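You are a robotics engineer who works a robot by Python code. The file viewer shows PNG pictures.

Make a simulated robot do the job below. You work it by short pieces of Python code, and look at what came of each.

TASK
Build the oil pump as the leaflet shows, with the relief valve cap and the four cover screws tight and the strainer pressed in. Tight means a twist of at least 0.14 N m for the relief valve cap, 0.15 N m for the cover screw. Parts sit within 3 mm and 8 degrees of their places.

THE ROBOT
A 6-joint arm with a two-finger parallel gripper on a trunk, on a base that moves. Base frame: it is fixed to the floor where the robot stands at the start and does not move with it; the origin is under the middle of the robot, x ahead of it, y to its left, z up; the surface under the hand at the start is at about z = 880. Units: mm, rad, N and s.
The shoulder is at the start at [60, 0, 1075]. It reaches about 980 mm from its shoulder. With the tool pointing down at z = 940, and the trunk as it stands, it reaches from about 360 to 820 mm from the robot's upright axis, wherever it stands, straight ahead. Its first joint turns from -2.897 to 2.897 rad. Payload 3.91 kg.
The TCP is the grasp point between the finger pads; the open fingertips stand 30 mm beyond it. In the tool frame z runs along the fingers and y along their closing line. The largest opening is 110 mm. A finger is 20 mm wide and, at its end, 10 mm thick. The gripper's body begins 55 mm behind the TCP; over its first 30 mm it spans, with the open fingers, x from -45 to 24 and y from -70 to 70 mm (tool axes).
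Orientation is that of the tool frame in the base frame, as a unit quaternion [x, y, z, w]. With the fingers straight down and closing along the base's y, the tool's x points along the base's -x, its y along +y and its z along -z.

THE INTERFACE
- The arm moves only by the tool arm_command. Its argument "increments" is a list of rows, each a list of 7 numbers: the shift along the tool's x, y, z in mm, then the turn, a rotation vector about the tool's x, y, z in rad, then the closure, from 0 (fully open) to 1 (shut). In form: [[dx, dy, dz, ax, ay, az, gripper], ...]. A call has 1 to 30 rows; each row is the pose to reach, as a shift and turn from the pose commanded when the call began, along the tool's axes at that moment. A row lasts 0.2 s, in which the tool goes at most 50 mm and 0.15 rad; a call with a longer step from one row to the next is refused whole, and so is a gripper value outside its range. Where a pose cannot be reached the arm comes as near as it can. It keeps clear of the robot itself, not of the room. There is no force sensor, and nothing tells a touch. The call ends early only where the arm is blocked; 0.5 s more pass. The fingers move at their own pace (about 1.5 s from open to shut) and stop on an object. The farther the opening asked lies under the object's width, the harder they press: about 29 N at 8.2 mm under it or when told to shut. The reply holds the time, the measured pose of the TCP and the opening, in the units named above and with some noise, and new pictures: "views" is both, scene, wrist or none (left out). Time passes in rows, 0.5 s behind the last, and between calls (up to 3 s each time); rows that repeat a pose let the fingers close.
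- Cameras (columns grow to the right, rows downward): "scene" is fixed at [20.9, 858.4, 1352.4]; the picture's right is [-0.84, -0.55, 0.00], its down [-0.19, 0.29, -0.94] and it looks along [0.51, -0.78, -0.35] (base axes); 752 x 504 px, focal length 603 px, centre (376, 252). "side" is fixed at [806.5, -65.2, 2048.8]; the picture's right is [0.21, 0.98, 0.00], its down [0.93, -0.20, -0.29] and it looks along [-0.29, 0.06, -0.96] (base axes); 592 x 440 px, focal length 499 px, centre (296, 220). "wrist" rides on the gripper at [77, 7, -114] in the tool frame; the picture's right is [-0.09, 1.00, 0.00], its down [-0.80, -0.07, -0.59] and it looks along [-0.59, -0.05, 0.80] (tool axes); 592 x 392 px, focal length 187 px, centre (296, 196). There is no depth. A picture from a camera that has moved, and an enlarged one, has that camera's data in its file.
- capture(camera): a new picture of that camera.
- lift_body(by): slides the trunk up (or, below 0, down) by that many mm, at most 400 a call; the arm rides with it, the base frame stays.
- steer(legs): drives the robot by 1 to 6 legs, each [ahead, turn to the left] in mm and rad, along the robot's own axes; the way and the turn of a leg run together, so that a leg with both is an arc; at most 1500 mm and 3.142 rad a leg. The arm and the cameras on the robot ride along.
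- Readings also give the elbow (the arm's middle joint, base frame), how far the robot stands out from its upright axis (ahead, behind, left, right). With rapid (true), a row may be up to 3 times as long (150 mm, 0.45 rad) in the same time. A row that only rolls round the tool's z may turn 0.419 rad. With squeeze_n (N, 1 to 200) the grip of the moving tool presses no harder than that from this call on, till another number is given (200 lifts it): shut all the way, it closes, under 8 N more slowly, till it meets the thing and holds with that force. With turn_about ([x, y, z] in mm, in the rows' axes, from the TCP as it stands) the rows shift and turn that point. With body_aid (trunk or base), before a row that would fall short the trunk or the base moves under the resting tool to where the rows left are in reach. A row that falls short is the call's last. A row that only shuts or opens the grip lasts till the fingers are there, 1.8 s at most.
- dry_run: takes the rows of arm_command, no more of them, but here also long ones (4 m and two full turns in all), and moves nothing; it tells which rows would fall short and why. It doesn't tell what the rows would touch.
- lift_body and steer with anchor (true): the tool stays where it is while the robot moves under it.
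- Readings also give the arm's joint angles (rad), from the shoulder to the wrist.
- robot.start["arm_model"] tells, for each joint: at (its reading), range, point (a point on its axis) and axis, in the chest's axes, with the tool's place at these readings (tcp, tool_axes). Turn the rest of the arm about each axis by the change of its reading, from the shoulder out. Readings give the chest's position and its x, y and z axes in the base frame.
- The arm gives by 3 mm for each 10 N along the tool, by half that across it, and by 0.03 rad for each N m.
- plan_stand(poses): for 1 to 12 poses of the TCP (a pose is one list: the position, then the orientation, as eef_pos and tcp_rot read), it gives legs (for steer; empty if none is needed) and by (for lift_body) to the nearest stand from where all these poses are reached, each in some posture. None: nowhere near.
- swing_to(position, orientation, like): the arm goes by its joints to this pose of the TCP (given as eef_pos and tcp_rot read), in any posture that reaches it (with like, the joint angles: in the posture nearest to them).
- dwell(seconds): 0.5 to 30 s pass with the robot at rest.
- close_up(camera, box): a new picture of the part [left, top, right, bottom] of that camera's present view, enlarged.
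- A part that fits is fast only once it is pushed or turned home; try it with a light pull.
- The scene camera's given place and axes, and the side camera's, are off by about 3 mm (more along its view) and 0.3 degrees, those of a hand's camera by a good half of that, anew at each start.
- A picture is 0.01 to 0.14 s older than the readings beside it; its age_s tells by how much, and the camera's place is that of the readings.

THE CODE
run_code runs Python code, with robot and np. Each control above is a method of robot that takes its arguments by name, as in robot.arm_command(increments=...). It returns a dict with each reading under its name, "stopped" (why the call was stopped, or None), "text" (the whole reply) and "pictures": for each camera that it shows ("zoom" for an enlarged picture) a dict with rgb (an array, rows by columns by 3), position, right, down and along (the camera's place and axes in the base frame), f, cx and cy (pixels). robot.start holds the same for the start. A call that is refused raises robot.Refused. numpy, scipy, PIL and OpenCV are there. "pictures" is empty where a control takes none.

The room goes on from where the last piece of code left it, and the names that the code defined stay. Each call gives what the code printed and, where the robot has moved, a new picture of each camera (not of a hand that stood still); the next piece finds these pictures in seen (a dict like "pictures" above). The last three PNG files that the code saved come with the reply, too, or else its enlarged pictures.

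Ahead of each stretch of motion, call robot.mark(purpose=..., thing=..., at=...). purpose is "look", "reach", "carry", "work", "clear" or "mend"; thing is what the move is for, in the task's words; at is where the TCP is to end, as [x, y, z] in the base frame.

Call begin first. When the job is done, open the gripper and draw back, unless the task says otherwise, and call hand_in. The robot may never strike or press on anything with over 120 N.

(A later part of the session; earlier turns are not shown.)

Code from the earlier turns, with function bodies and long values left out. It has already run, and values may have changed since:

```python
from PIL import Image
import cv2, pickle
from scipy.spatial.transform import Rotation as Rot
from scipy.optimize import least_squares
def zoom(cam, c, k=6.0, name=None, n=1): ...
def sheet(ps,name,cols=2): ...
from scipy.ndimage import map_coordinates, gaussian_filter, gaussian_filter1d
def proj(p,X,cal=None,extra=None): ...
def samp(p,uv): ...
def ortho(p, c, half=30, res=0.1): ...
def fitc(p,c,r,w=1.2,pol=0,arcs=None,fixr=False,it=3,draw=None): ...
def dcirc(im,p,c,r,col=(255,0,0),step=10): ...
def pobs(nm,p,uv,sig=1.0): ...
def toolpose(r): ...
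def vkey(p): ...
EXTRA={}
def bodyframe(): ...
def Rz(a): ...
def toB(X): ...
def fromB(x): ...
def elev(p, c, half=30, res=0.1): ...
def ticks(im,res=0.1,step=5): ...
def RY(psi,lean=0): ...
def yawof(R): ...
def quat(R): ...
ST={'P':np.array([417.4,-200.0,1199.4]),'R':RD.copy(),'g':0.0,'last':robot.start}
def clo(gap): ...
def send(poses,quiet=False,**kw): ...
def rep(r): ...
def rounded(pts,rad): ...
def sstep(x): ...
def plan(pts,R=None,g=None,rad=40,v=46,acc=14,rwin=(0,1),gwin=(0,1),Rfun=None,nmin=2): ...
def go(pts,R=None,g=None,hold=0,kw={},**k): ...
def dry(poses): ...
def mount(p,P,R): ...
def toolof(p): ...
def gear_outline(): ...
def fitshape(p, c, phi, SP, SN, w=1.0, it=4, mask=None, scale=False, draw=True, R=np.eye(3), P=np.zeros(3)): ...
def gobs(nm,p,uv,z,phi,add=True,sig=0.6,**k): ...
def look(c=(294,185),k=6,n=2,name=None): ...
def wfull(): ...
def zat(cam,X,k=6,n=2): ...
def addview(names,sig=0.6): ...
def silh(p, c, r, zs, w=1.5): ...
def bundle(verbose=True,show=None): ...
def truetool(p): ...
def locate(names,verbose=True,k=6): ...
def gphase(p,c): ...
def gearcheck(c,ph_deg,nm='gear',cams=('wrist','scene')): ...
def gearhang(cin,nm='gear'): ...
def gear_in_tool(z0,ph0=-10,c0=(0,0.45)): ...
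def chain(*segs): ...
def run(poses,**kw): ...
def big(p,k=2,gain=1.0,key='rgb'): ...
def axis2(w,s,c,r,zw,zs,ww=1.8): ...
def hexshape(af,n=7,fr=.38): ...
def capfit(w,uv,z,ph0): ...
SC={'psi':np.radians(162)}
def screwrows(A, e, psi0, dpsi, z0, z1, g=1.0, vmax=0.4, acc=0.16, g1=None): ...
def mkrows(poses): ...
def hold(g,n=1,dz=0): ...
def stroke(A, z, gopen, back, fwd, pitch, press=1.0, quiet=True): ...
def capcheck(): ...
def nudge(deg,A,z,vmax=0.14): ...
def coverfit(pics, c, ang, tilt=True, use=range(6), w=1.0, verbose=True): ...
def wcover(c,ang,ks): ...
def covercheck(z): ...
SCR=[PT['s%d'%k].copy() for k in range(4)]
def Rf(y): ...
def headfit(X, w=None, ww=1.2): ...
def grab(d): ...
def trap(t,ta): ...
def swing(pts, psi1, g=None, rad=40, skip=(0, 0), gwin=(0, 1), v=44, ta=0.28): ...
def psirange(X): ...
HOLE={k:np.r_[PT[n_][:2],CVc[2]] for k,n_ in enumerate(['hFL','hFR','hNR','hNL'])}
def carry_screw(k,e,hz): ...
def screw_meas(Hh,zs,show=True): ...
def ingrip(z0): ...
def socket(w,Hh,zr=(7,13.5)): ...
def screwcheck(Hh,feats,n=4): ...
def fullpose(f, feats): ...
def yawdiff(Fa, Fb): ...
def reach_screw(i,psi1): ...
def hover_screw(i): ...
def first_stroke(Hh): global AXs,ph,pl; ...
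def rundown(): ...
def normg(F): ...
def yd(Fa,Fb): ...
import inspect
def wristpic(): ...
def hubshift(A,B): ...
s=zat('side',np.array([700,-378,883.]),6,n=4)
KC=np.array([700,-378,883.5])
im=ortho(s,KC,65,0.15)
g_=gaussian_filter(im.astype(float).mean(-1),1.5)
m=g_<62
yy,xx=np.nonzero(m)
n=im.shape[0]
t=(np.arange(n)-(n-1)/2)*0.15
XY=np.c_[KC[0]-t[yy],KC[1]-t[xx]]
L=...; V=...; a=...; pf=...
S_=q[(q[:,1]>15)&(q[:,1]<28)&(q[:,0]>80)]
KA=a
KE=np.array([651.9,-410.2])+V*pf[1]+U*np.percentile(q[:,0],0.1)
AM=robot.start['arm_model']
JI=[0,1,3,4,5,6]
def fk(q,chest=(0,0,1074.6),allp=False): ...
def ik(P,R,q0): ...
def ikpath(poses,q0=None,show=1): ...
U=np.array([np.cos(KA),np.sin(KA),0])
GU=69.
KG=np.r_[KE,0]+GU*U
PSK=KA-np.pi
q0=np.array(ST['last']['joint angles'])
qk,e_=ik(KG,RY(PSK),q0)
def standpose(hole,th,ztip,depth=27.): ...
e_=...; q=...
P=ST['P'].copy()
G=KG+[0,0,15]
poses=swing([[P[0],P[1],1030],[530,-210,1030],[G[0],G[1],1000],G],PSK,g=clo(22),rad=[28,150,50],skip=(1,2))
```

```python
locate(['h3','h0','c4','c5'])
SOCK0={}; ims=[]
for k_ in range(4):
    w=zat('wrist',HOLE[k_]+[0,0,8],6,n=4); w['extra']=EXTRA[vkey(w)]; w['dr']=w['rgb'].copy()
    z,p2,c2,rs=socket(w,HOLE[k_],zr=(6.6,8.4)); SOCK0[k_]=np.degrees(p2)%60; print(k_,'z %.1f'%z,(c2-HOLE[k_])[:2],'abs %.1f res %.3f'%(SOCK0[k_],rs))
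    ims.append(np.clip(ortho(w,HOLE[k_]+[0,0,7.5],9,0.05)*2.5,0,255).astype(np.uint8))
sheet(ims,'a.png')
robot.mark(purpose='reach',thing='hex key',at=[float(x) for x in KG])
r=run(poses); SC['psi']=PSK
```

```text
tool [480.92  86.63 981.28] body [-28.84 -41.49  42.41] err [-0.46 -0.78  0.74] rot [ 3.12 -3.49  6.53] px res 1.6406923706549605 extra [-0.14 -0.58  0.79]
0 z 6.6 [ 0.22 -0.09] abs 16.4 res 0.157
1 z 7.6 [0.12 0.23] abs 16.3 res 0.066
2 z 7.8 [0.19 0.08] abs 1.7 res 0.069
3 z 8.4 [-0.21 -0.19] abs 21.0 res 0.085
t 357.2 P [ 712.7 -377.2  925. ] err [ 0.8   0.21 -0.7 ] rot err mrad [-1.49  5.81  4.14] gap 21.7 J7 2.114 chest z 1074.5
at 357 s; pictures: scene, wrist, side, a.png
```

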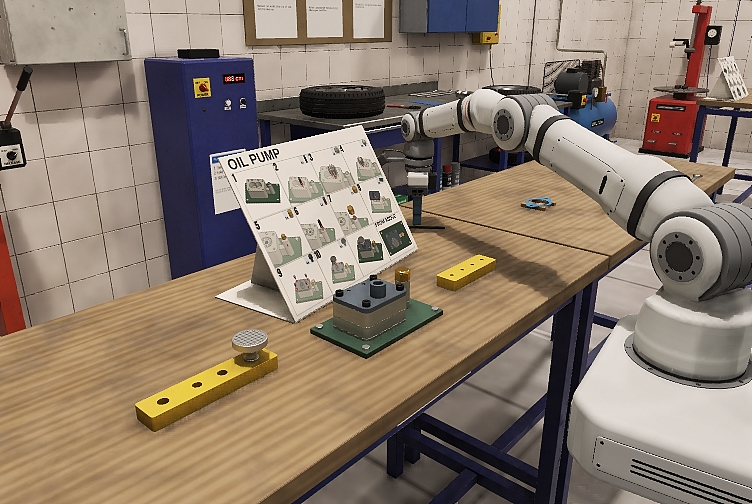

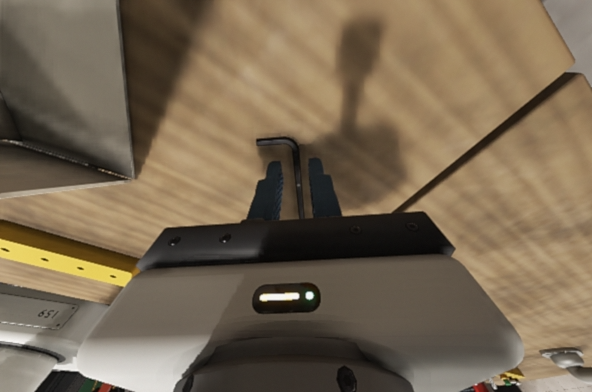

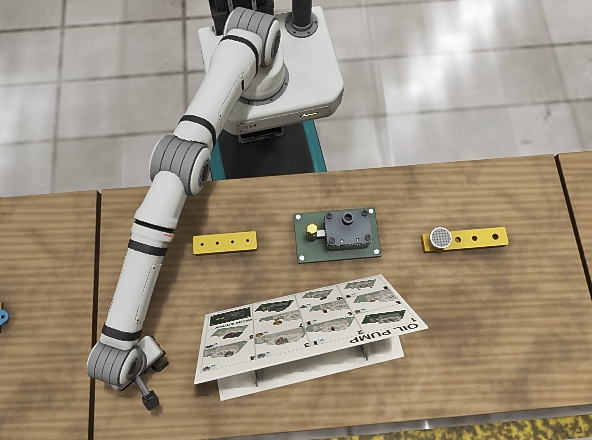

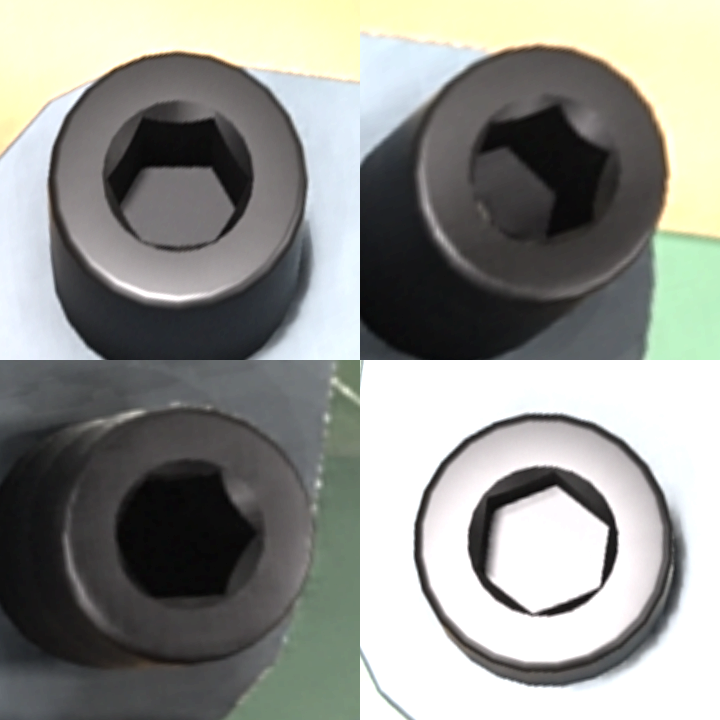

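```python
def toolview(w,z,half=30,res=0.1,c=(0,0)):
    # view on the tool's plane z; image up = tool +x, right = tool +y
    P,R=truetool(w); n=int(2*half/res); t=(np.arange(n)-(n-1)/2)*res
    X=np.zeros((n,n,3)); X[...,0]=c[0]-t[:,None]; X[...,1]=c[1]+t[None,:]; X[...,2]=z
    return samp(w,proj(w,P+X@R.T)).astype(np.uint8)
w=zoom('wrist',(290,165),4,n=3); w['extra']=np.zeros(6)
tv=toolview(w,42.2,40,0.1); 
s=zat('scene',KG-[0,0,22],6,n=4)
e1=elev(s,np.r_[KG[:2],895],25,0.0625)
sheet([ticks(np.clip(tv*1.8,0,255).astype(np.uint8),0.1),np.clip(e1*1.5,0,255).astype(np.uint8)],'a.png')
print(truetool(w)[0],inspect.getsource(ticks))
```

```text
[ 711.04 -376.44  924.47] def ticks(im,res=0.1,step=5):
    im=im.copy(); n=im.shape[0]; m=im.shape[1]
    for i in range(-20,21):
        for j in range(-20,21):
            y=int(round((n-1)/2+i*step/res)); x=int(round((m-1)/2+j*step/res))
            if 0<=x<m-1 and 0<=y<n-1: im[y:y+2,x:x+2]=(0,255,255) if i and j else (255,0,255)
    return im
at 357 s; pictures: a.png
```

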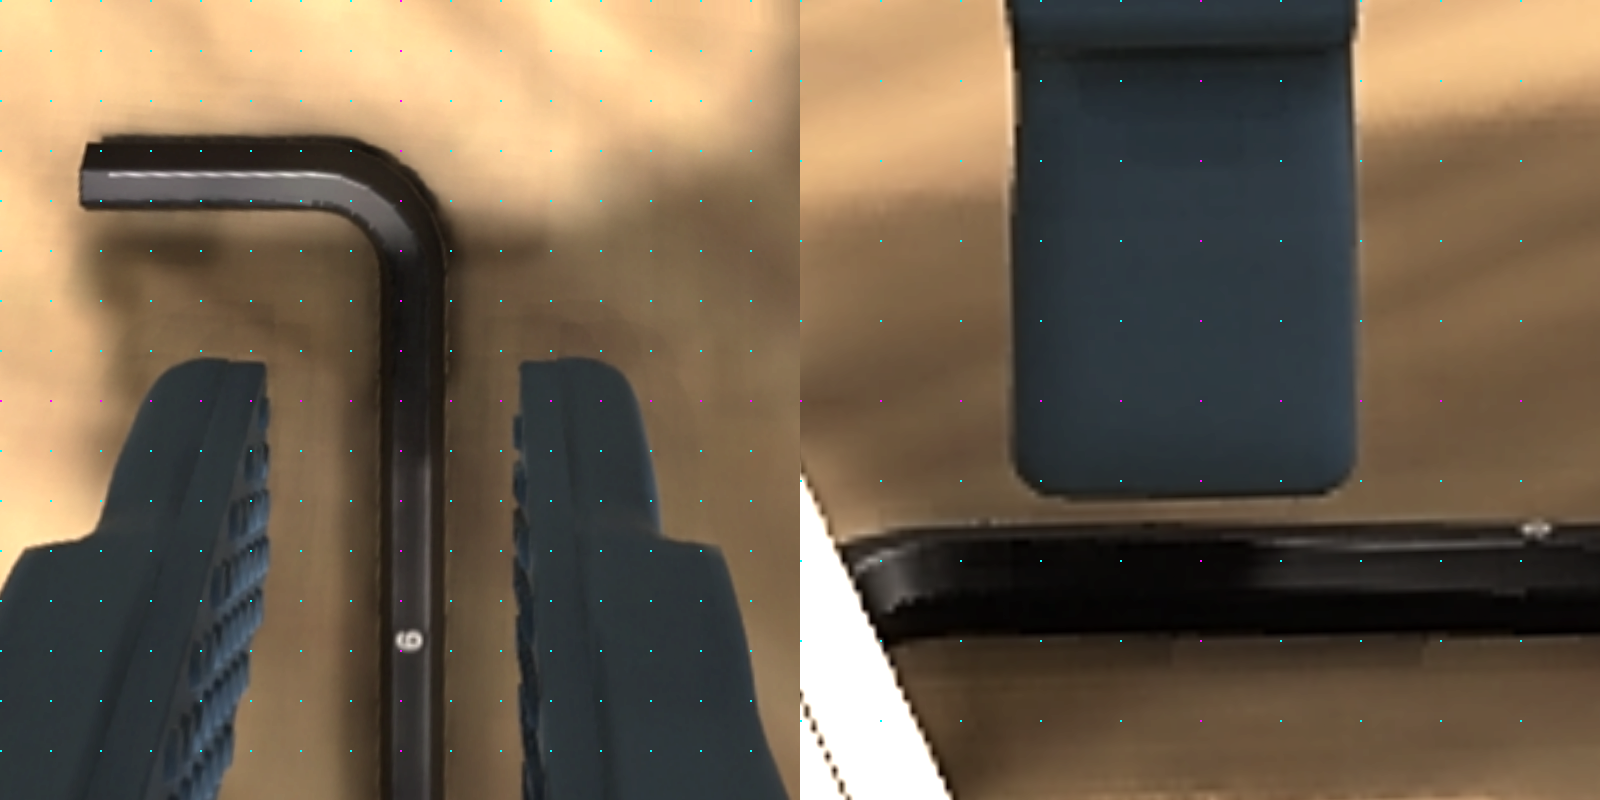

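```python
grab([0.0,1.1,14.9])
w=zoom('wrist',(290,175),4,n=3); w['extra']=np.zeros(6)
tv=toolview(w,27.0,40,0.1); 
s=zat('scene',KG-[0,0,22],6,n=4)
e1=elev(s,np.r_[KG[:2],895],25,0.0625)
sheet([ticks(np.clip(tv*1.8,0,255).astype(np.uint8),0.1),np.clip(e1*1.5,0,255).astype(np.uint8)],'a.png')
KPICK=(ST['P'].copy(),ST['R'].copy()); print(KPICK)
```

```text
t 359.1 P [ 713.6 -377.3  910.4] err [ 1.17  1.07 -0.4 ] rot err mrad [-1.49  5.81  4.14] gap 6.2 J7 2.114 chest z 1074.5
(array([ 712.43, -378.37,  910.8 ]), array([[ 0.88,  0.48,  0.  ],
       [ 0.48, -0.88,  0.  ],
       [ 0.  ,  0.  , -1.  ]]))
at 359 s; pictures: scene, wrist, side, a.png
```

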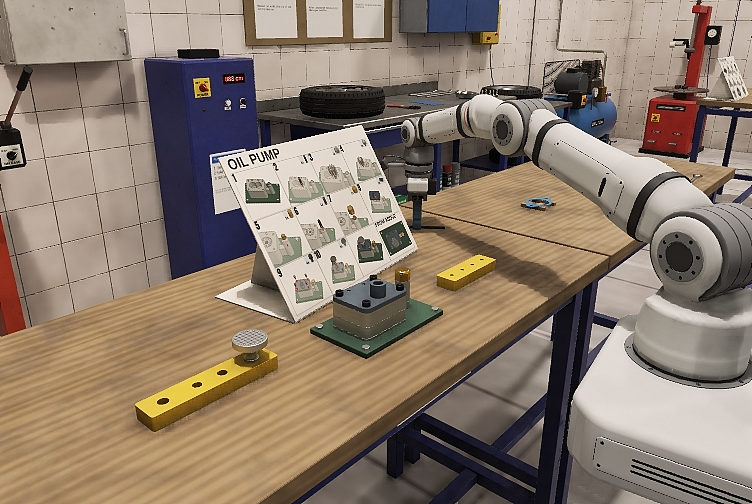

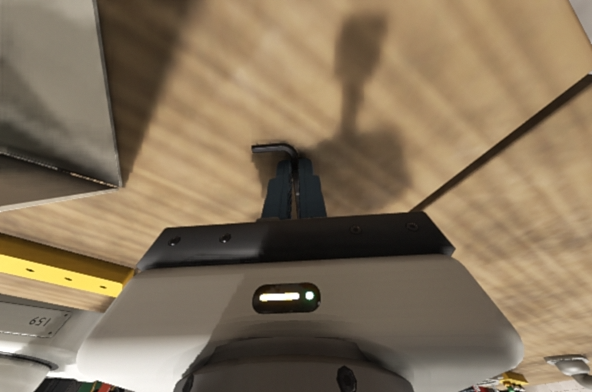

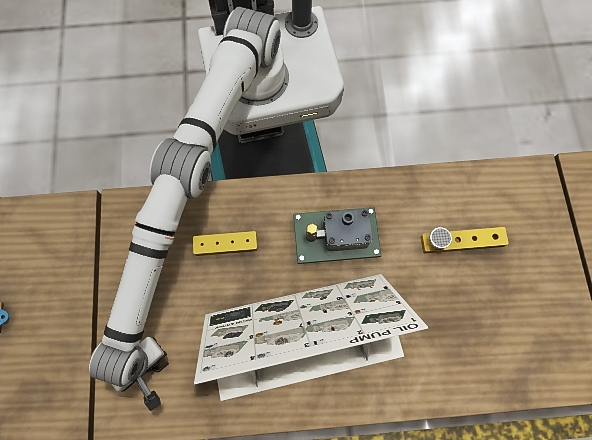

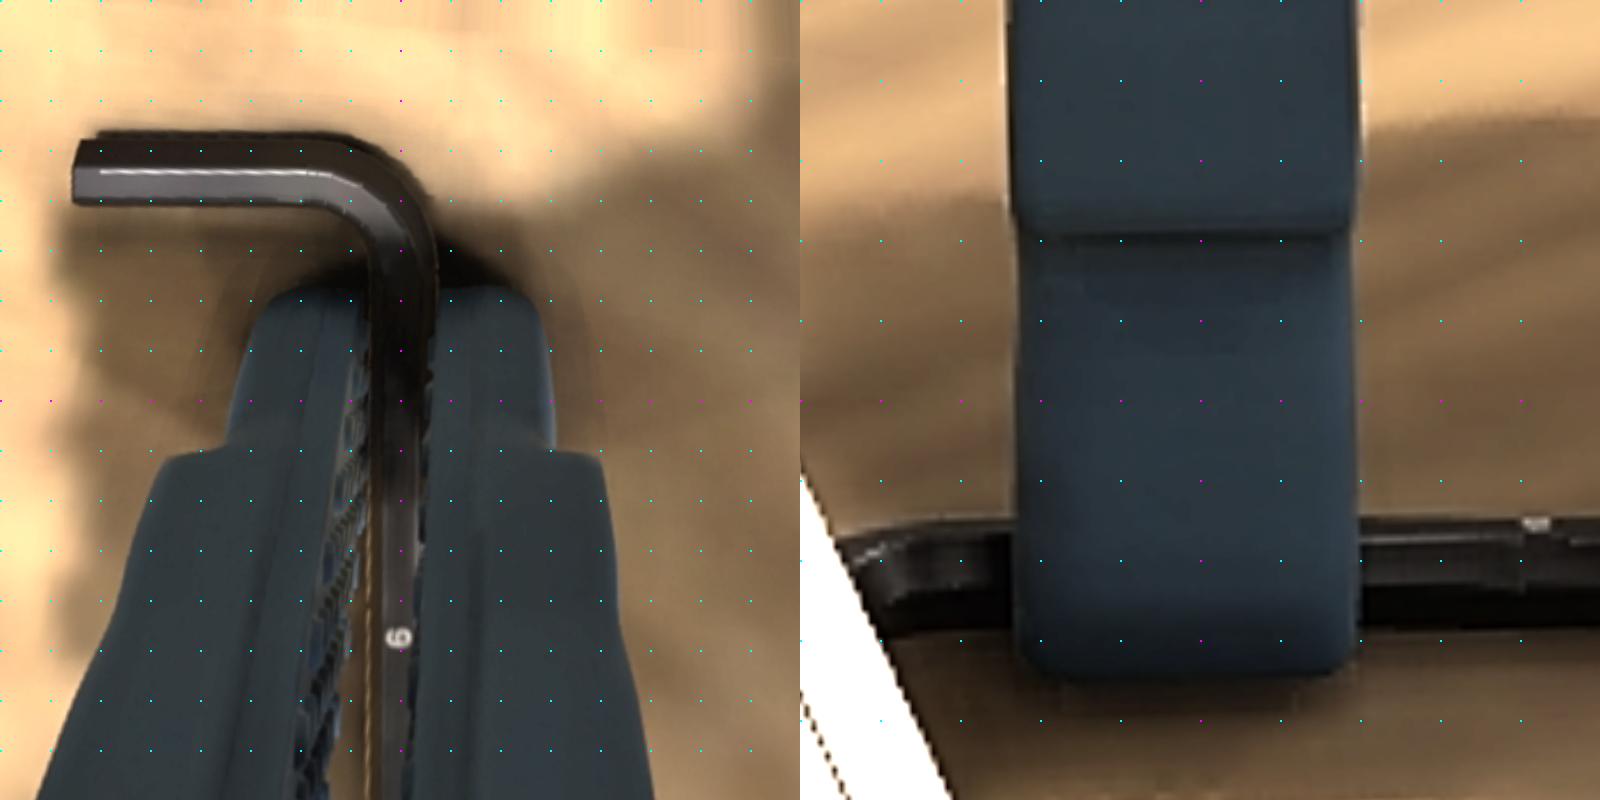

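```python
def path2(pts,ang0,ang1,off,g=None,rad=40,skip=(0,0),v=42,ta=0.28,gwin=(0,1),nmin=6):
    # the point 'off' of the tool follows pts, while (psi,lean) go evenly from ang0 to ang1
    off=np.array(off,float); C=rounded([ST['P']+ST['R']@off]+list(pts),rad); s=np.r_[0,np.cumsum(np.linalg.norm(np.diff(C,axis=0),axis=1))]; L=s[-1]
    a0,a1=np.array(ang0,float),np.array(ang1,float); g1=ST['g'] if g is None else g
    n=max(int(np.ceil(np.linalg.norm(a1-a0)/0.146+1.5))+sum(skip),int(np.ceil(L/v/(1-ta))),nmin); m=n-sum(skip); out=[]
    for i in range(1,n+1):
        x=float(trap(i/n,ta)); y=float(trap((i-skip[0])/m,1.5/m)); R=RY(*(a0+(a1-a0)*y))
        out.append((np.array([np.interp(x*L,s,C[:,k]) for k in range(3)])-R@off,R,float(ST['g']+(g1-ST['g'])*np.clip((x-gwin[0])/(gwin[1]-gwin[0]),0,1))))
    return out
TH=np.radians(40); RH=SCR[3].copy(); RH[2]=903.; GO=np.array([0,0,27.])
Gp=ST['P']+ST['R']@GO
poses=path2([Gp+[-5,3,95],RH+[0,0,69+50],RH+[0,0,69+6]],(PSK,0),(TH-np.pi,-np.pi/2),GO,rad=[70,40],skip=(2,2))
print(len(poses),dry(poses)); Q=ikpath(poses,show=2)
print(np.round([ (P+R@np.array([-69,0,27]))[2] for P,R,g in poses]))
```

```text
17 every row is in reach
0 [ 712. -378.  914.] [ 0.53  1.21  0.63 -0.    1.3   2.11] margin 0.60 err 0.0 wrist [ 712. -378. 1119.]
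2 [ 710. -378.  941.] [0.54 1.15 0.69 0.04 1.29 2.08] margin 0.65 err 0.0 wrist [ 702. -383. 1146.]
4 [ 688. -371.  989.] [0.61 0.93 1.01 0.32 1.09 1.86] margin 0.92 err 0.0 wrist [ 634. -403. 1184.]
6 [ 635. -344. 1012.] [0.7  0.73 1.4  0.7  0.95 1.47] margin 1.05 err 0.0 wrist [ 541. -405. 1184.]
8 [ 578. -312. 1017.] [0.8  0.62 1.7  1.08 1.   1.02] margin 0.87 err 0.0 wrist [ 451. -401. 1152.]
10 [ 523. -280. 1020.] [0.89 0.59 1.92 1.32 1.2  0.68] margin 0.64 err 0.0 wrist [ 375. -391. 1108.]
12 [ 470. -248. 1021.] [0.98 0.62 2.09 1.42 1.45 0.43] margin 0.48 err 0.0 wrist [ 313. -375. 1056.]
14 [ 448. -234.  991.] [1.01 0.76 2.13 1.44 1.6  0.26] margin 0.40 err 0.0 wrist [ 291. -366.  991.]
16 [ 448. -234.  978.] [1.01 0.79 2.12 1.44 1.6  0.23] margin 0.41 err 0.0 wrist [ 291. -366.  978.]
[887. 897. 911. 925. 942. 952. 952. 949. 947. 946. 946. 948. 949. 938. 922. 912. 909.]
at 359 s; pictures: scene, wrist, side
```

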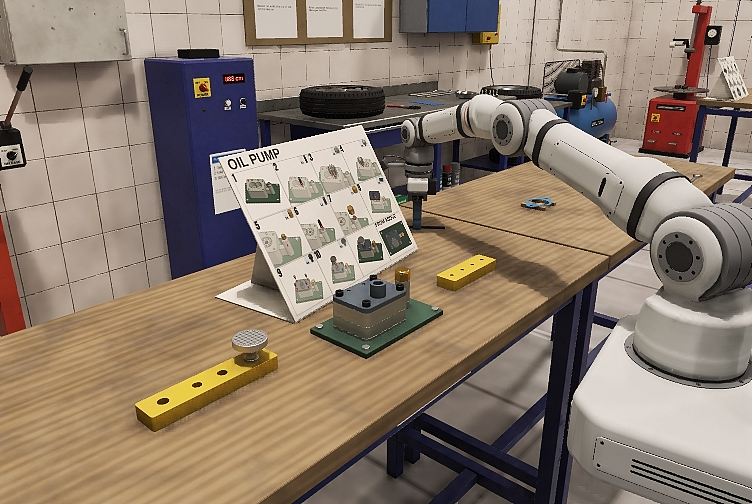

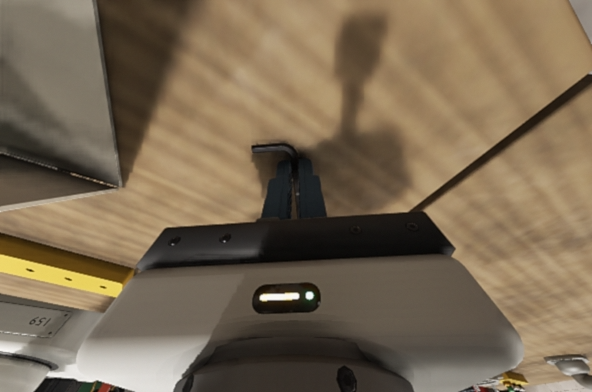

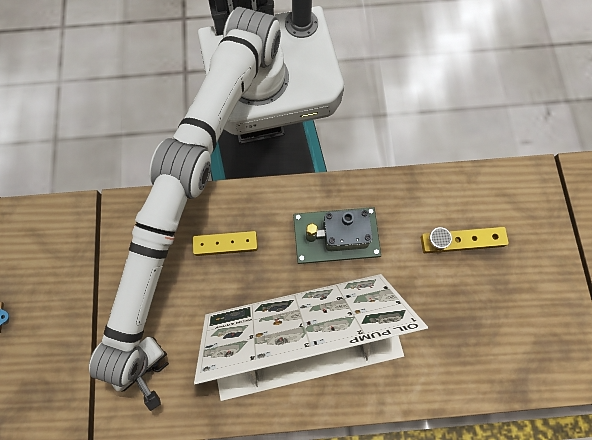

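```python
robot.mark(purpose='carry',thing='hex key',at=[float(x) for x in poses[-1][0]-[0,0,24]])
r=run(poses); SC['psi']=TH-np.pi; SC['lean']=-np.pi/2
s=zat('scene',RH+[0,0,45],5,n=3); sd=zat('side',RH+[0,0,30],6,n=3)
sheet([s['rgb'],sd['rgb']],'a.png')
```

```text
t 362.9 P [ 448.9 -232.8  976.8] err [ 1.    1.11 -1.2 ] rot err mrad [ 3.98  1.45 -1.43] gap 6.2 J7 0.23 chest z 1074.6
at 363 s; pictures: scene, wrist, side, a.png
```

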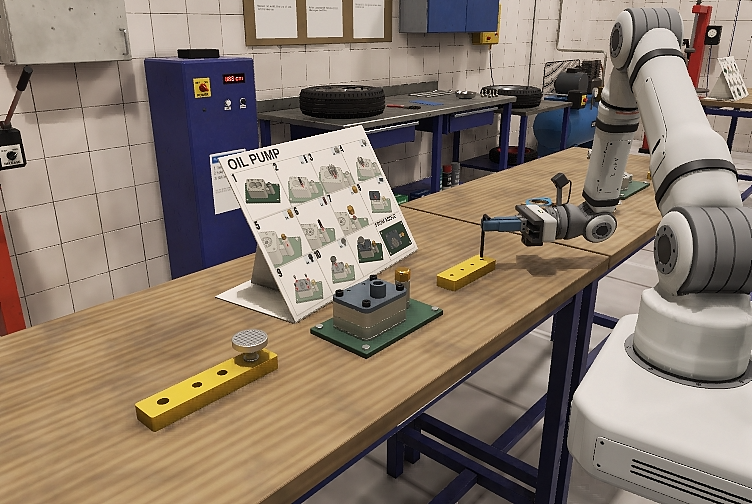

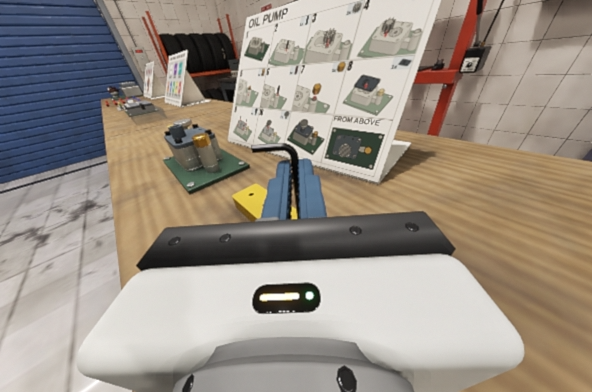

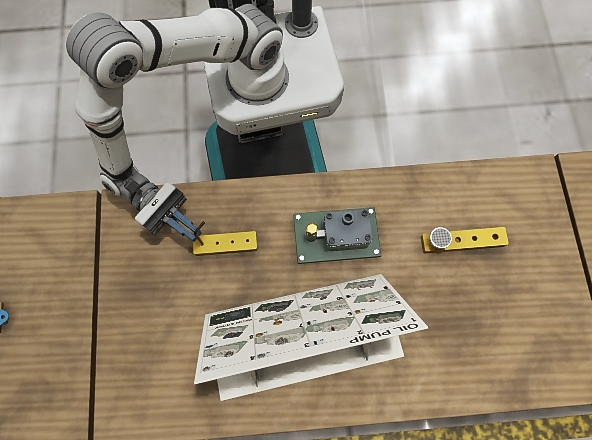

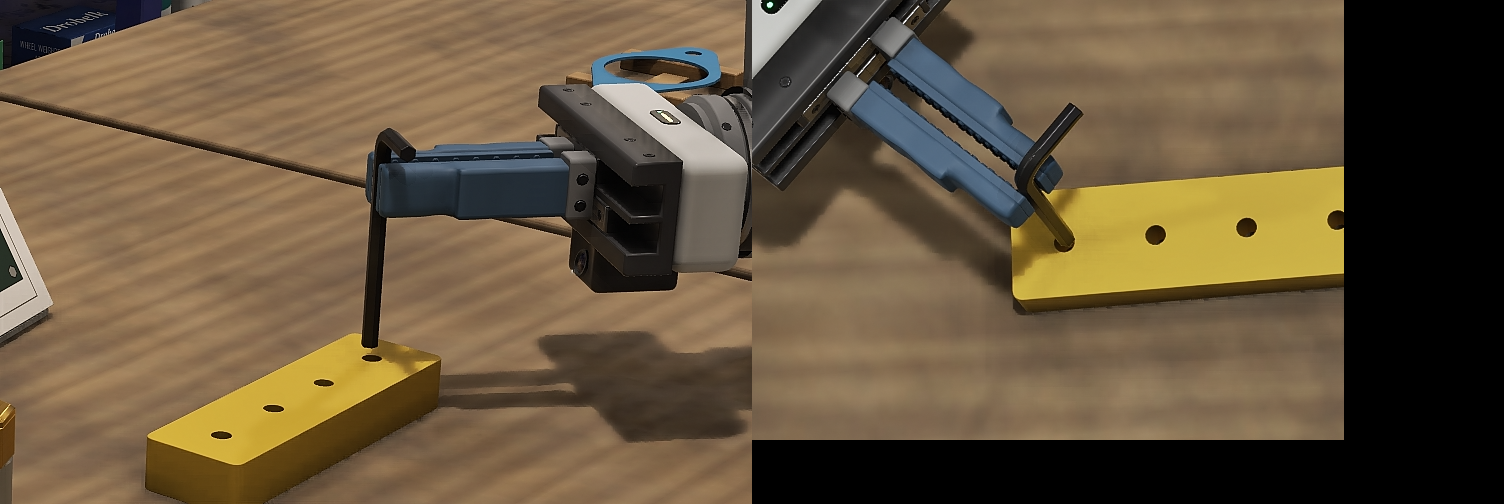

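```python
s=zat('scene',RH+[0,0,40],6,n=4); sd=zat('side',RH+[0,0,30],6,n=4)
for p in (s,sd):
    cc,rr,res=fitc(p,RH,4.3,1.2,1,None,it=3); print('hole',cc-RH,rr,res)
    for X in SCR[:3]:
        try: cc,rr,res=fitc(p,np.r_[X[:2],903],4.3,1.2,1,None,it=3); print('   other',cc-np.r_[X[:2],903],rr,res)
        except Exception as ex: print(ex)
    rt,ee=silh(p,RH,3.3,np.arange(912,966,6.),2.5); print(rt); print(ee)
sheet([np.clip(elev(s,RH+[0,0,8],15,.05)*1.3,0,255).astype(np.uint8),ticks(np.clip(ortho(sd,RH,15,.05)*1.3,0,255).astype(np.uint8),.05)],'a.png')
```

```text
hole [-0.17 -0.    0.  ] 3.9974983263282007 0.08497513083908981
   other [0.04 0.54 0.  ] 3.9678223702886735 0.08689756580760566
   other [-0.07  0.26  0.  ] 3.9196916671462105 0.0867404238337075
   other [-0.1   0.15  0.  ] 3.9614218736379256 0.06186127669500929
[-0.92 -0.39  0.  ]
[[912.    -1.11   3.33]
 [918.    -1.12   3.34]
 [924.    -1.14   3.32]
 [930.    -1.16   3.32]
 [936.    -1.16   3.3 ]
 [942.    -1.1    3.28]
 [948.    -1.08   3.32]
 [954.    -1.1    3.32]
 [960.    -1.13   3.31]]
hole [-0.3  -0.18  0.  ] 4.181440828033883 0.05758961431074994
   other [0.25 0.08 0.  ] 4.029804230719714 0.08832346850544881
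   other [ 0.08 -0.13  0.  ] 4.007134943243346 0.05869740212039254
   other [ 0.03 -0.25  0.  ] 4.042342591917096 0.05988524831685971
[-0.42  0.91  0.  ]
[[912.     1.26   3.38]
 [918.     1.35   3.23]
 [924.     1.3    3.22]
 [930.     1.23   3.25]
 [936.     0.75   2.85]
 [942.     0.7    2.88]
 [948.     0.97   3.27]
 [954.     0.91   3.31]
 [960.     1.09   3.05]]
at 363 s; pictures: a.png
```

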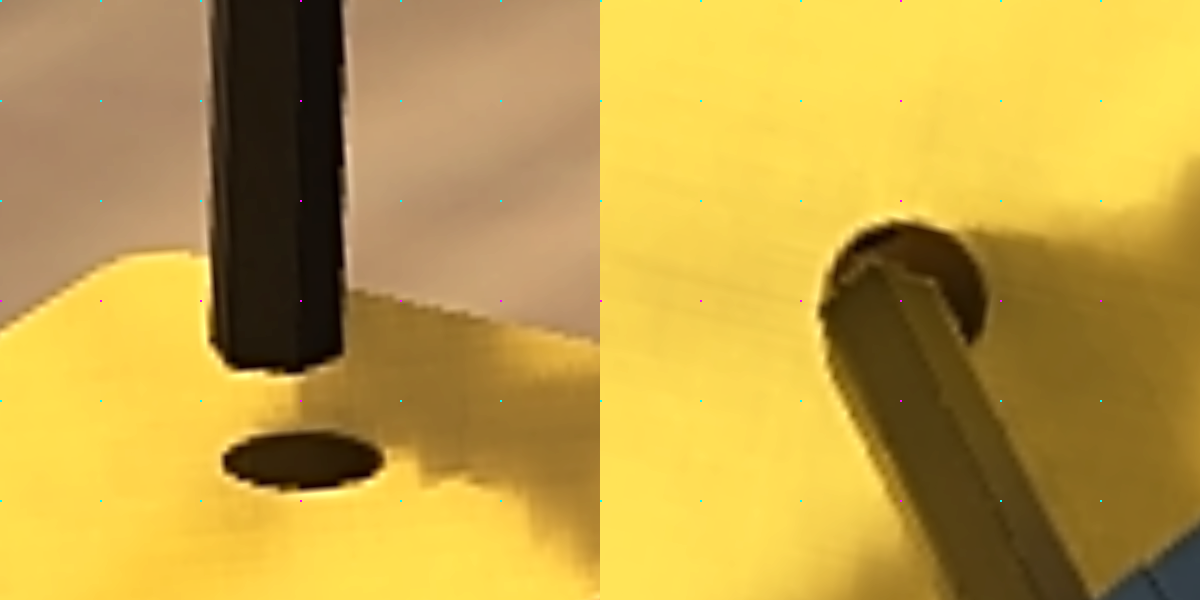

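```python
P=ST['P'].copy(); T=P+[-0.6,-1.7,0]
r=go([T+[0,0,-2.0],T+[0,0,-8.5]],rad=1,acc=3)
s=zat('scene',RH+[0,0,40],6,n=3); sd=zat('side',RH+[0,0,30],6,n=3)
for p in (s,sd):
    rt,ee=silh(p,RH,3.3,np.arange(908,956,9.),2.0); print(rt); print(ee)
sheet([np.clip(elev(s,RH+[0,0,8],15,.05)*1.3,0,255).astype(np.uint8),ticks(np.clip(ortho(sd,RH,15,.05)*1.3,0,255).astype(np.uint8),.05)],'a.png')
```

```text
t 363.9 P [ 447.8 -235.2  966.7] err [ 0.5   0.41 -2.8 ] rot err mrad [3.99 1.45 2.19] gap 6.2 J7 0.216 chest z 1074.5
[-0.92 -0.39  0.  ]
[[908.     0.58   3.32]
 [917.     0.63   3.33]
 [926.     0.65   3.33]
 [935.     0.63   3.27]
 [944.     0.61   3.31]
 [953.     0.64   3.32]]
[-0.42  0.91  0.  ]
[[908.     0.     3.56]
 [917.    -0.53   3.21]
 [926.    -0.66   3.2 ]
 [935.    -1.17   2.81]
 [944.    -1.32   2.84]
 [953.    -0.83   3.07]]
at 364 s; pictures: scene, wrist, side, a.png
```

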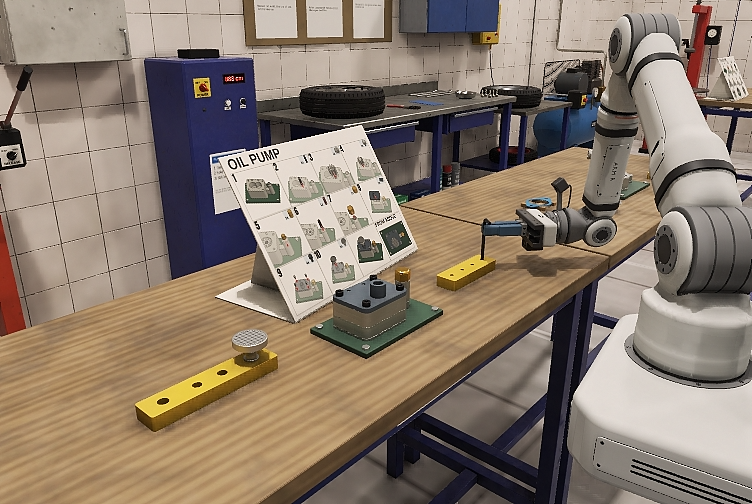

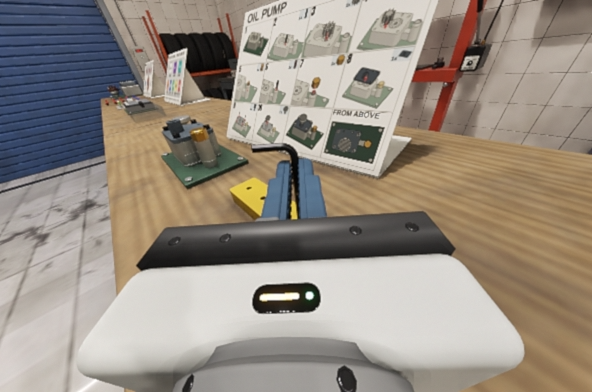

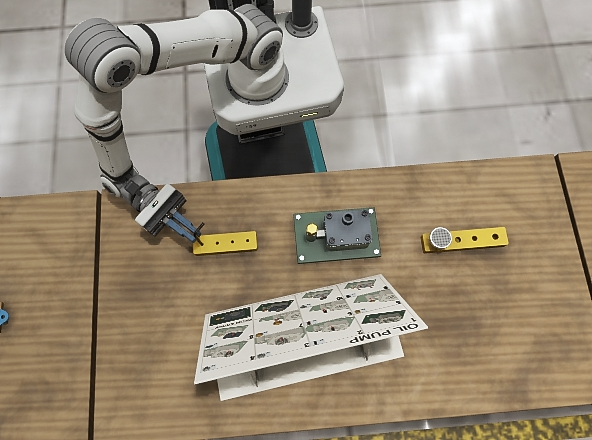

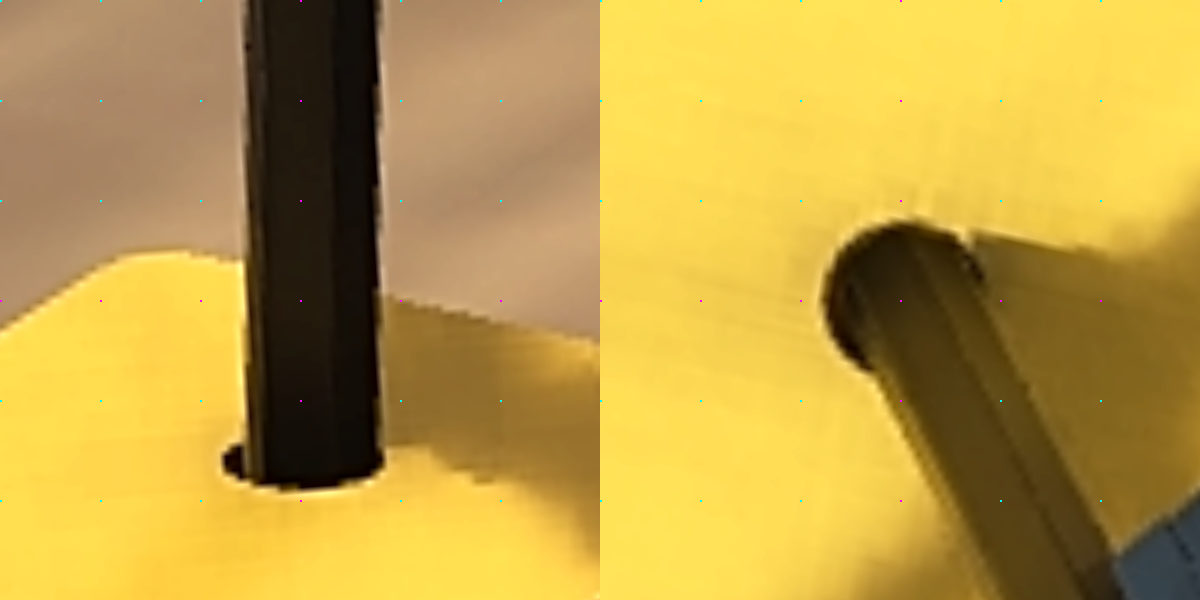

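```python
P=ST['P'].copy(); T=P+[0.2,0.5,-14.0]
r=go([T],acc=5)
KSTAND=(ST['P'].copy(),ST['R'].copy())
s=zat('scene',RH+[0,0,45],5,n=2); Image.fromarray(s['rgb']).save('b.png')
rt,ee=silh(s,RH,3.3,np.arange(908,940,9.),2.0); print(ee)
```

```text
t 365.1 P [ 448.3 -235.4  953.4] err [ 0.8  -0.29 -2.1 ] rot err mrad [-3.02 -4.11  2.19] gap 6.2 J7 0.187 chest z 1074.6
[[908.     0.13   3.37]
 [917.     0.16   3.26]
 [926.     0.17   3.37]
 [935.     0.19   3.25]]
at 365 s; pictures: scene, wrist, side, b.png
```

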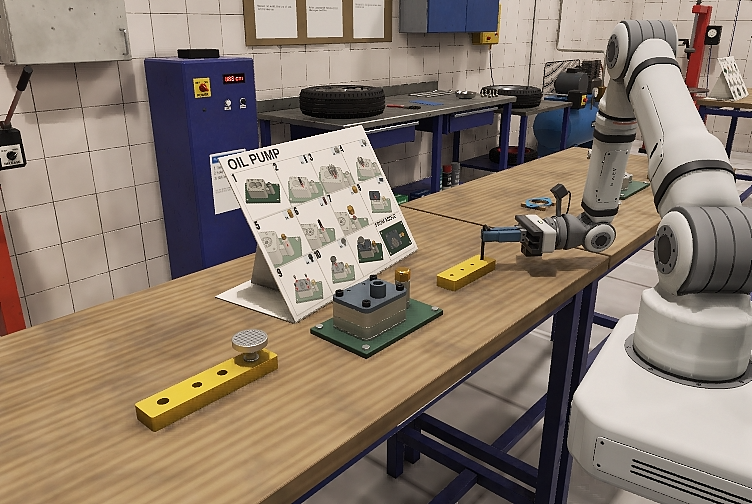

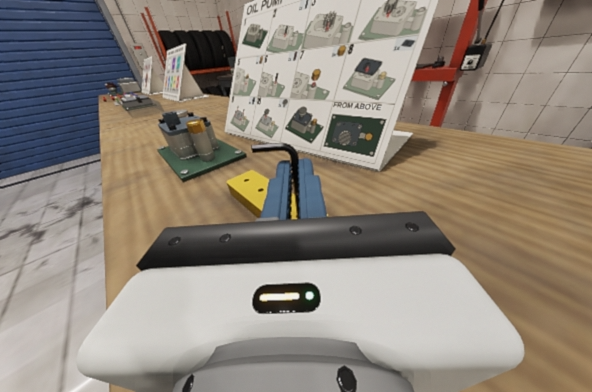

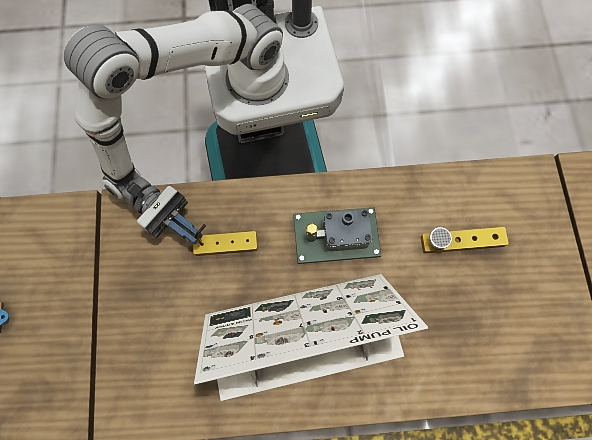

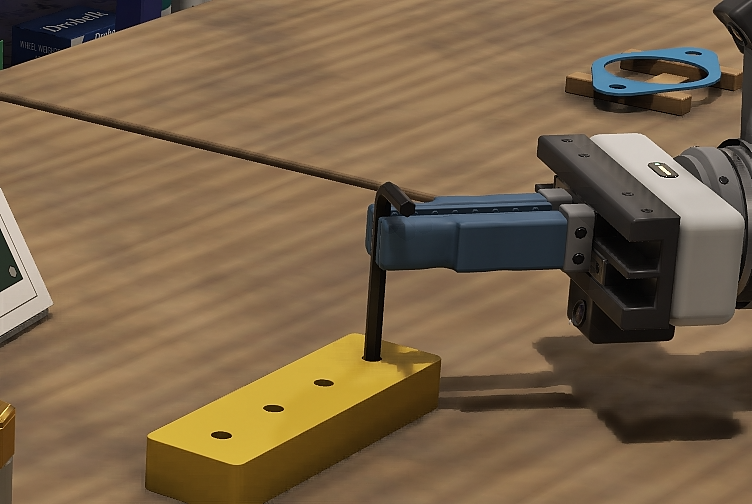

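```python
R=ST['R']; P=ST['P'].copy(); T=P-15*R[:,2]+[0,0,4]
robot.mark(purpose='clear',thing='hex key',at=[float(x) for x in T])
poses=chain([(P,R,clo(24))]*2,dict(pts=[T],acc=6))
r=send(poses)
s=zat('scene',RH+[0,0,45],6,n=3); sd=zat('side',RH+[0,0,45],6,n=4); w=zoom('wrist',(285,170),3,n=2); w['extra']=np.zeros(6)
sheet([s['rgb'],sd['rgb'],w['rgb']],'a.png')
```

```text
t 367.1 P [ 436.9 -244.3  958.7] err [ 0.89  0.45 -0.8 ] rot err mrad [-1.69 -3.63  0.86] gap 24.1 J7 0.201 chest z 1074.5
at 367 s; pictures: scene, wrist, side, a.png
```

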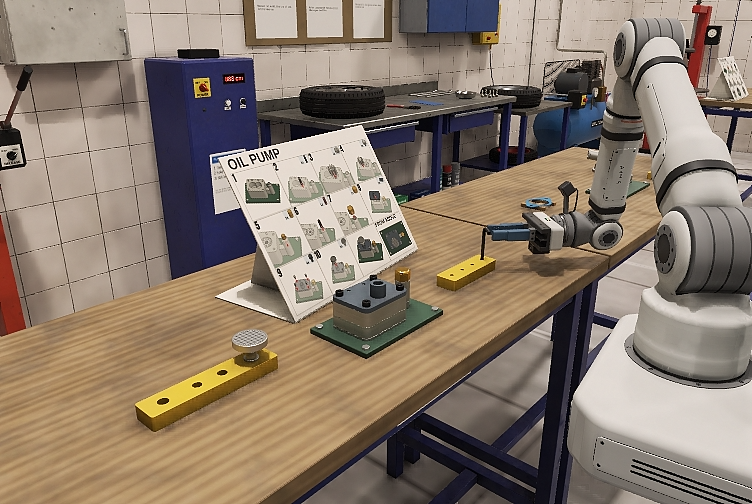

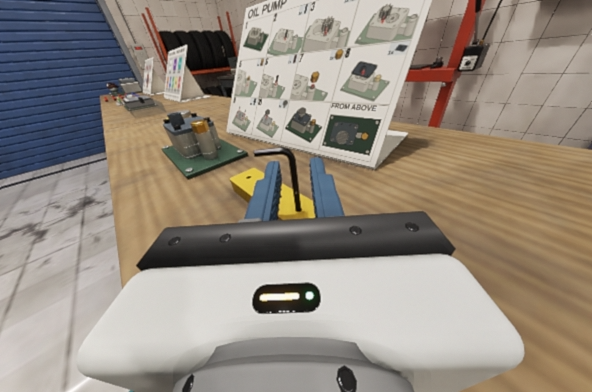

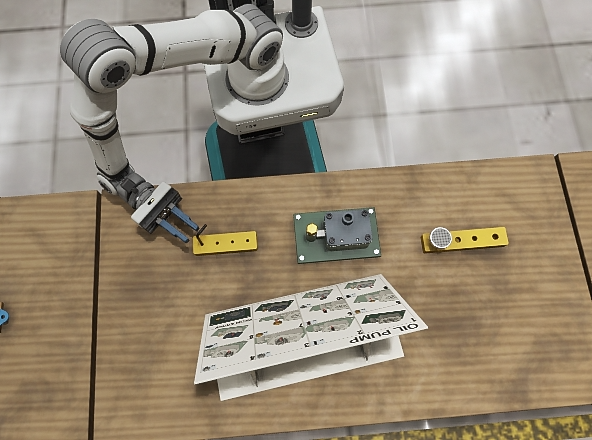

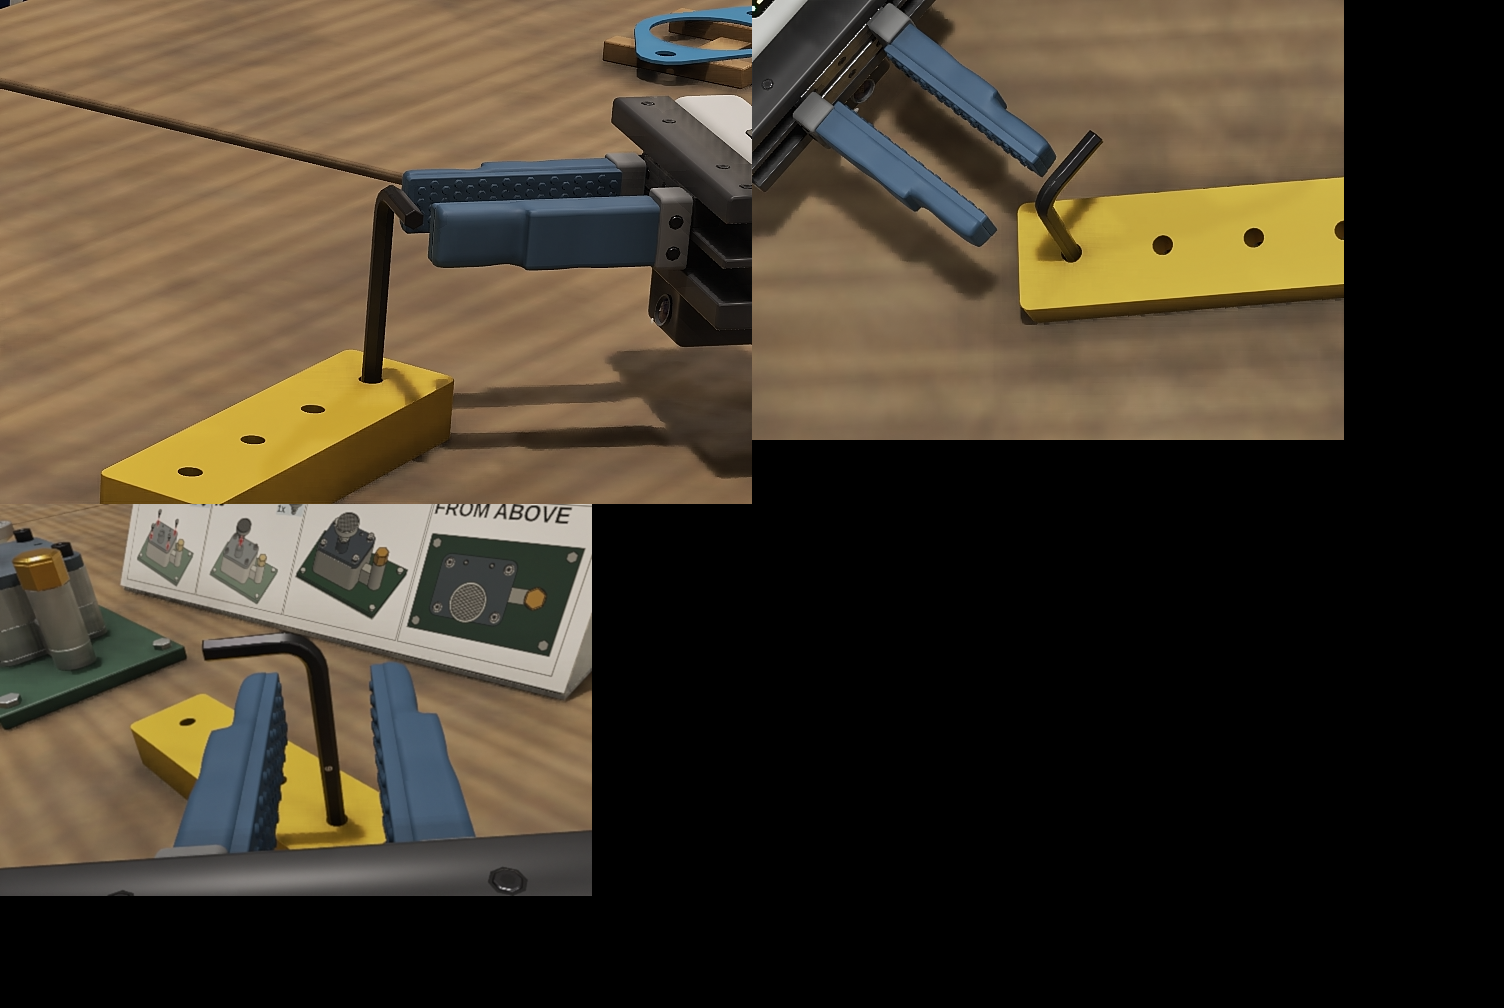

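```python
KL,KS,KR=92.,32.7,9.
def keystations(long=(22,82),short=True,step=2.):
    st=[(np.array([0,0,z]),np.array([0,0,1.]),np.array([1.,0,0])) for z in np.arange(long[0],long[1]+.01,step)]
    if short:
        for a in np.radians([20,45,70]): st.append((np.array([KR-KR*np.cos(a),0,KL-KR+KR*np.sin(a)]),np.array([np.sin(a),0,np.cos(a)]),np.array([np.cos(a),0,-np.sin(a)])))
        x0=KR+1 if short is True else short
        for x in np.arange(x0,KS-1.5,1.2): st.append((np.array([x,0,KL]),np.array([1.,0,0]),np.array([0,0,-1.])))
    return st
HX=np.array([[3.4*np.cos(a),3.4*np.sin(a)*3/2.944] for a in np.radians(np.arange(0,360,60))])
def fitkey(views,O,Rk,it=4,w0=2.0,prior=None,draw=True):
    O=O.copy(); Rk=Rk.copy(); Y=np.array([0,1.,0]); O0,R0=O.copy(),Rk.copy()
    for k in range(it):
        obs=[]
        for p,st in views:
            g=gaussian_filter(np.log(p['rgb'].astype(float).mean(-1)+25),0.7)
            sc=np.linalg.norm(proj(p,O+Rk@[0,0,50])-proj(p,O+Rk@[0,0,50]+np.array(p['right'])))
            w=(w0 if k<2 else 0.7)*sc; tt=np.arange(-w-1,w+1,.1); Ls,Ns,Us,Ws=[],[],[],[]
            for c,t,n in st:
                V=c+HX[:,:1]*n+HX[:,1:]*Y; uv=proj(p,O+V@Rk.T); d=proj(p,O+Rk@(c+t))-proj(p,O+Rk@c); d/=np.linalg.norm(d); nn=np.array([-d[1],d[0]])
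                for sg in(-1,1):
                    j=np.argmax(sg*uv@nn); line=uv[j]+sg*tt[:,None,None]*nn+np.array([-1.5,0,1.5])[None,:,None]*d
                    if line.min()<1 or line[...,0].max()>g.shape[1]-2 or line[...,1].max()>g.shape[0]-2: continue
                    v=map_coordinates(g,[line[...,1],line[...,0]],order=1).mean(1); m=gaussian_filter1d(v,5,order=1)*10; m[:10]=-9; m[-10:]=-9; i=m.argmax()
                    Ls.append(V[j]); Ns.append(nn*sg/sc); Us.append(uv[j]+sg*tt[i]*nn); Ws.append(np.clip(m[i]/0.15,0,1))
            obs.append((p,np.array(Ls),np.array(Ns),np.array(Us),np.array(Ws)))
        def f(x):
            R_=Rot.from_rotvec(x[3:6]).as_matrix()@Rk; o=O+x[:3]
            out=[(((proj(p,o+L@R_.T)-U_)*N).sum(1)+x[6+i])*W for i,(p,L,N,U_,W) in enumerate(obs)]
            return np.concatenate(out+[0.01*(o-O0),0.3*Rot.from_matrix(R_@R0.T).as_rotvec(),x[6:]*.3]+([prior(o,R_)] if prior else []))
        s_=least_squares(f,np.zeros(6+len(obs)),loss='cauchy',f_scale=0.12,x_scale=[1,1,1,.02,.02,.02]+[1]*len(obs))
        O+=s_.x[:3]; Rk=Rot.from_rotvec(s_.x[3:6]).as_matrix()@Rk
    for p,L,N,U_,W in obs:
        p['dr']=p['rgb'].copy()
        for u in proj(p,O+L@Rk.T): p['dr'][int(round(u[1])),int(round(u[0]))]=(255,0,0)
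    print('key tip',O,'axis',Rk[:,2]*1000,'short az %.1f'%np.degrees(np.arctan2(Rk[1,0],Rk[0,0])),'med res %.3f'%np.median(np.abs(s_.fun)),s_.x[6:])
    return O,Rk
def crop(p,X,h=150,k=2,gain=1.5):
    u=np.round(proj(p,X)).astype(int); I=np.pad(p['dr'],((h,h),(h,h),(0,0)))[u[1]:u[1]+2*h,u[0]:u[0]+2*h]
    return cv2.resize(np.clip(I*gain,0,255).astype(np.uint8),None,fx=k,fy=k,interpolation=cv2.INTER_NEAREST)
a=TH+np.pi/2+0.04; R0=Rz(a)@Rot.from_rotvec([0,0.06,0]).as_matrix(); O0=np.r_[RH[:2],882.]-R0[:,0]*np.array([.7,.7,0])
stA=keystations((25,82))
O,Rk=fitkey([(s,stA),(sd,stA)],O0,R0,it=5)
O2,Rk2=fitkey([(w,stA)],O,Rk,it=4)
sheet([crop(p,O+Rk@[8,0,55],130,2) for p in (s,sd,w)],'a.png')
```

```text
key tip [ 468.56 -216.92  880.47] axis [-14.04  12.61 999.82] short az 130.5 med res 0.060 [-0.09 -0.1 ]
key tip [ 452.94 -232.41  884.86] axis [ 54.65  83.43 995.01] short az 128.3 med res 0.019 [-0.51]
at 367 s; pictures: a.png
```

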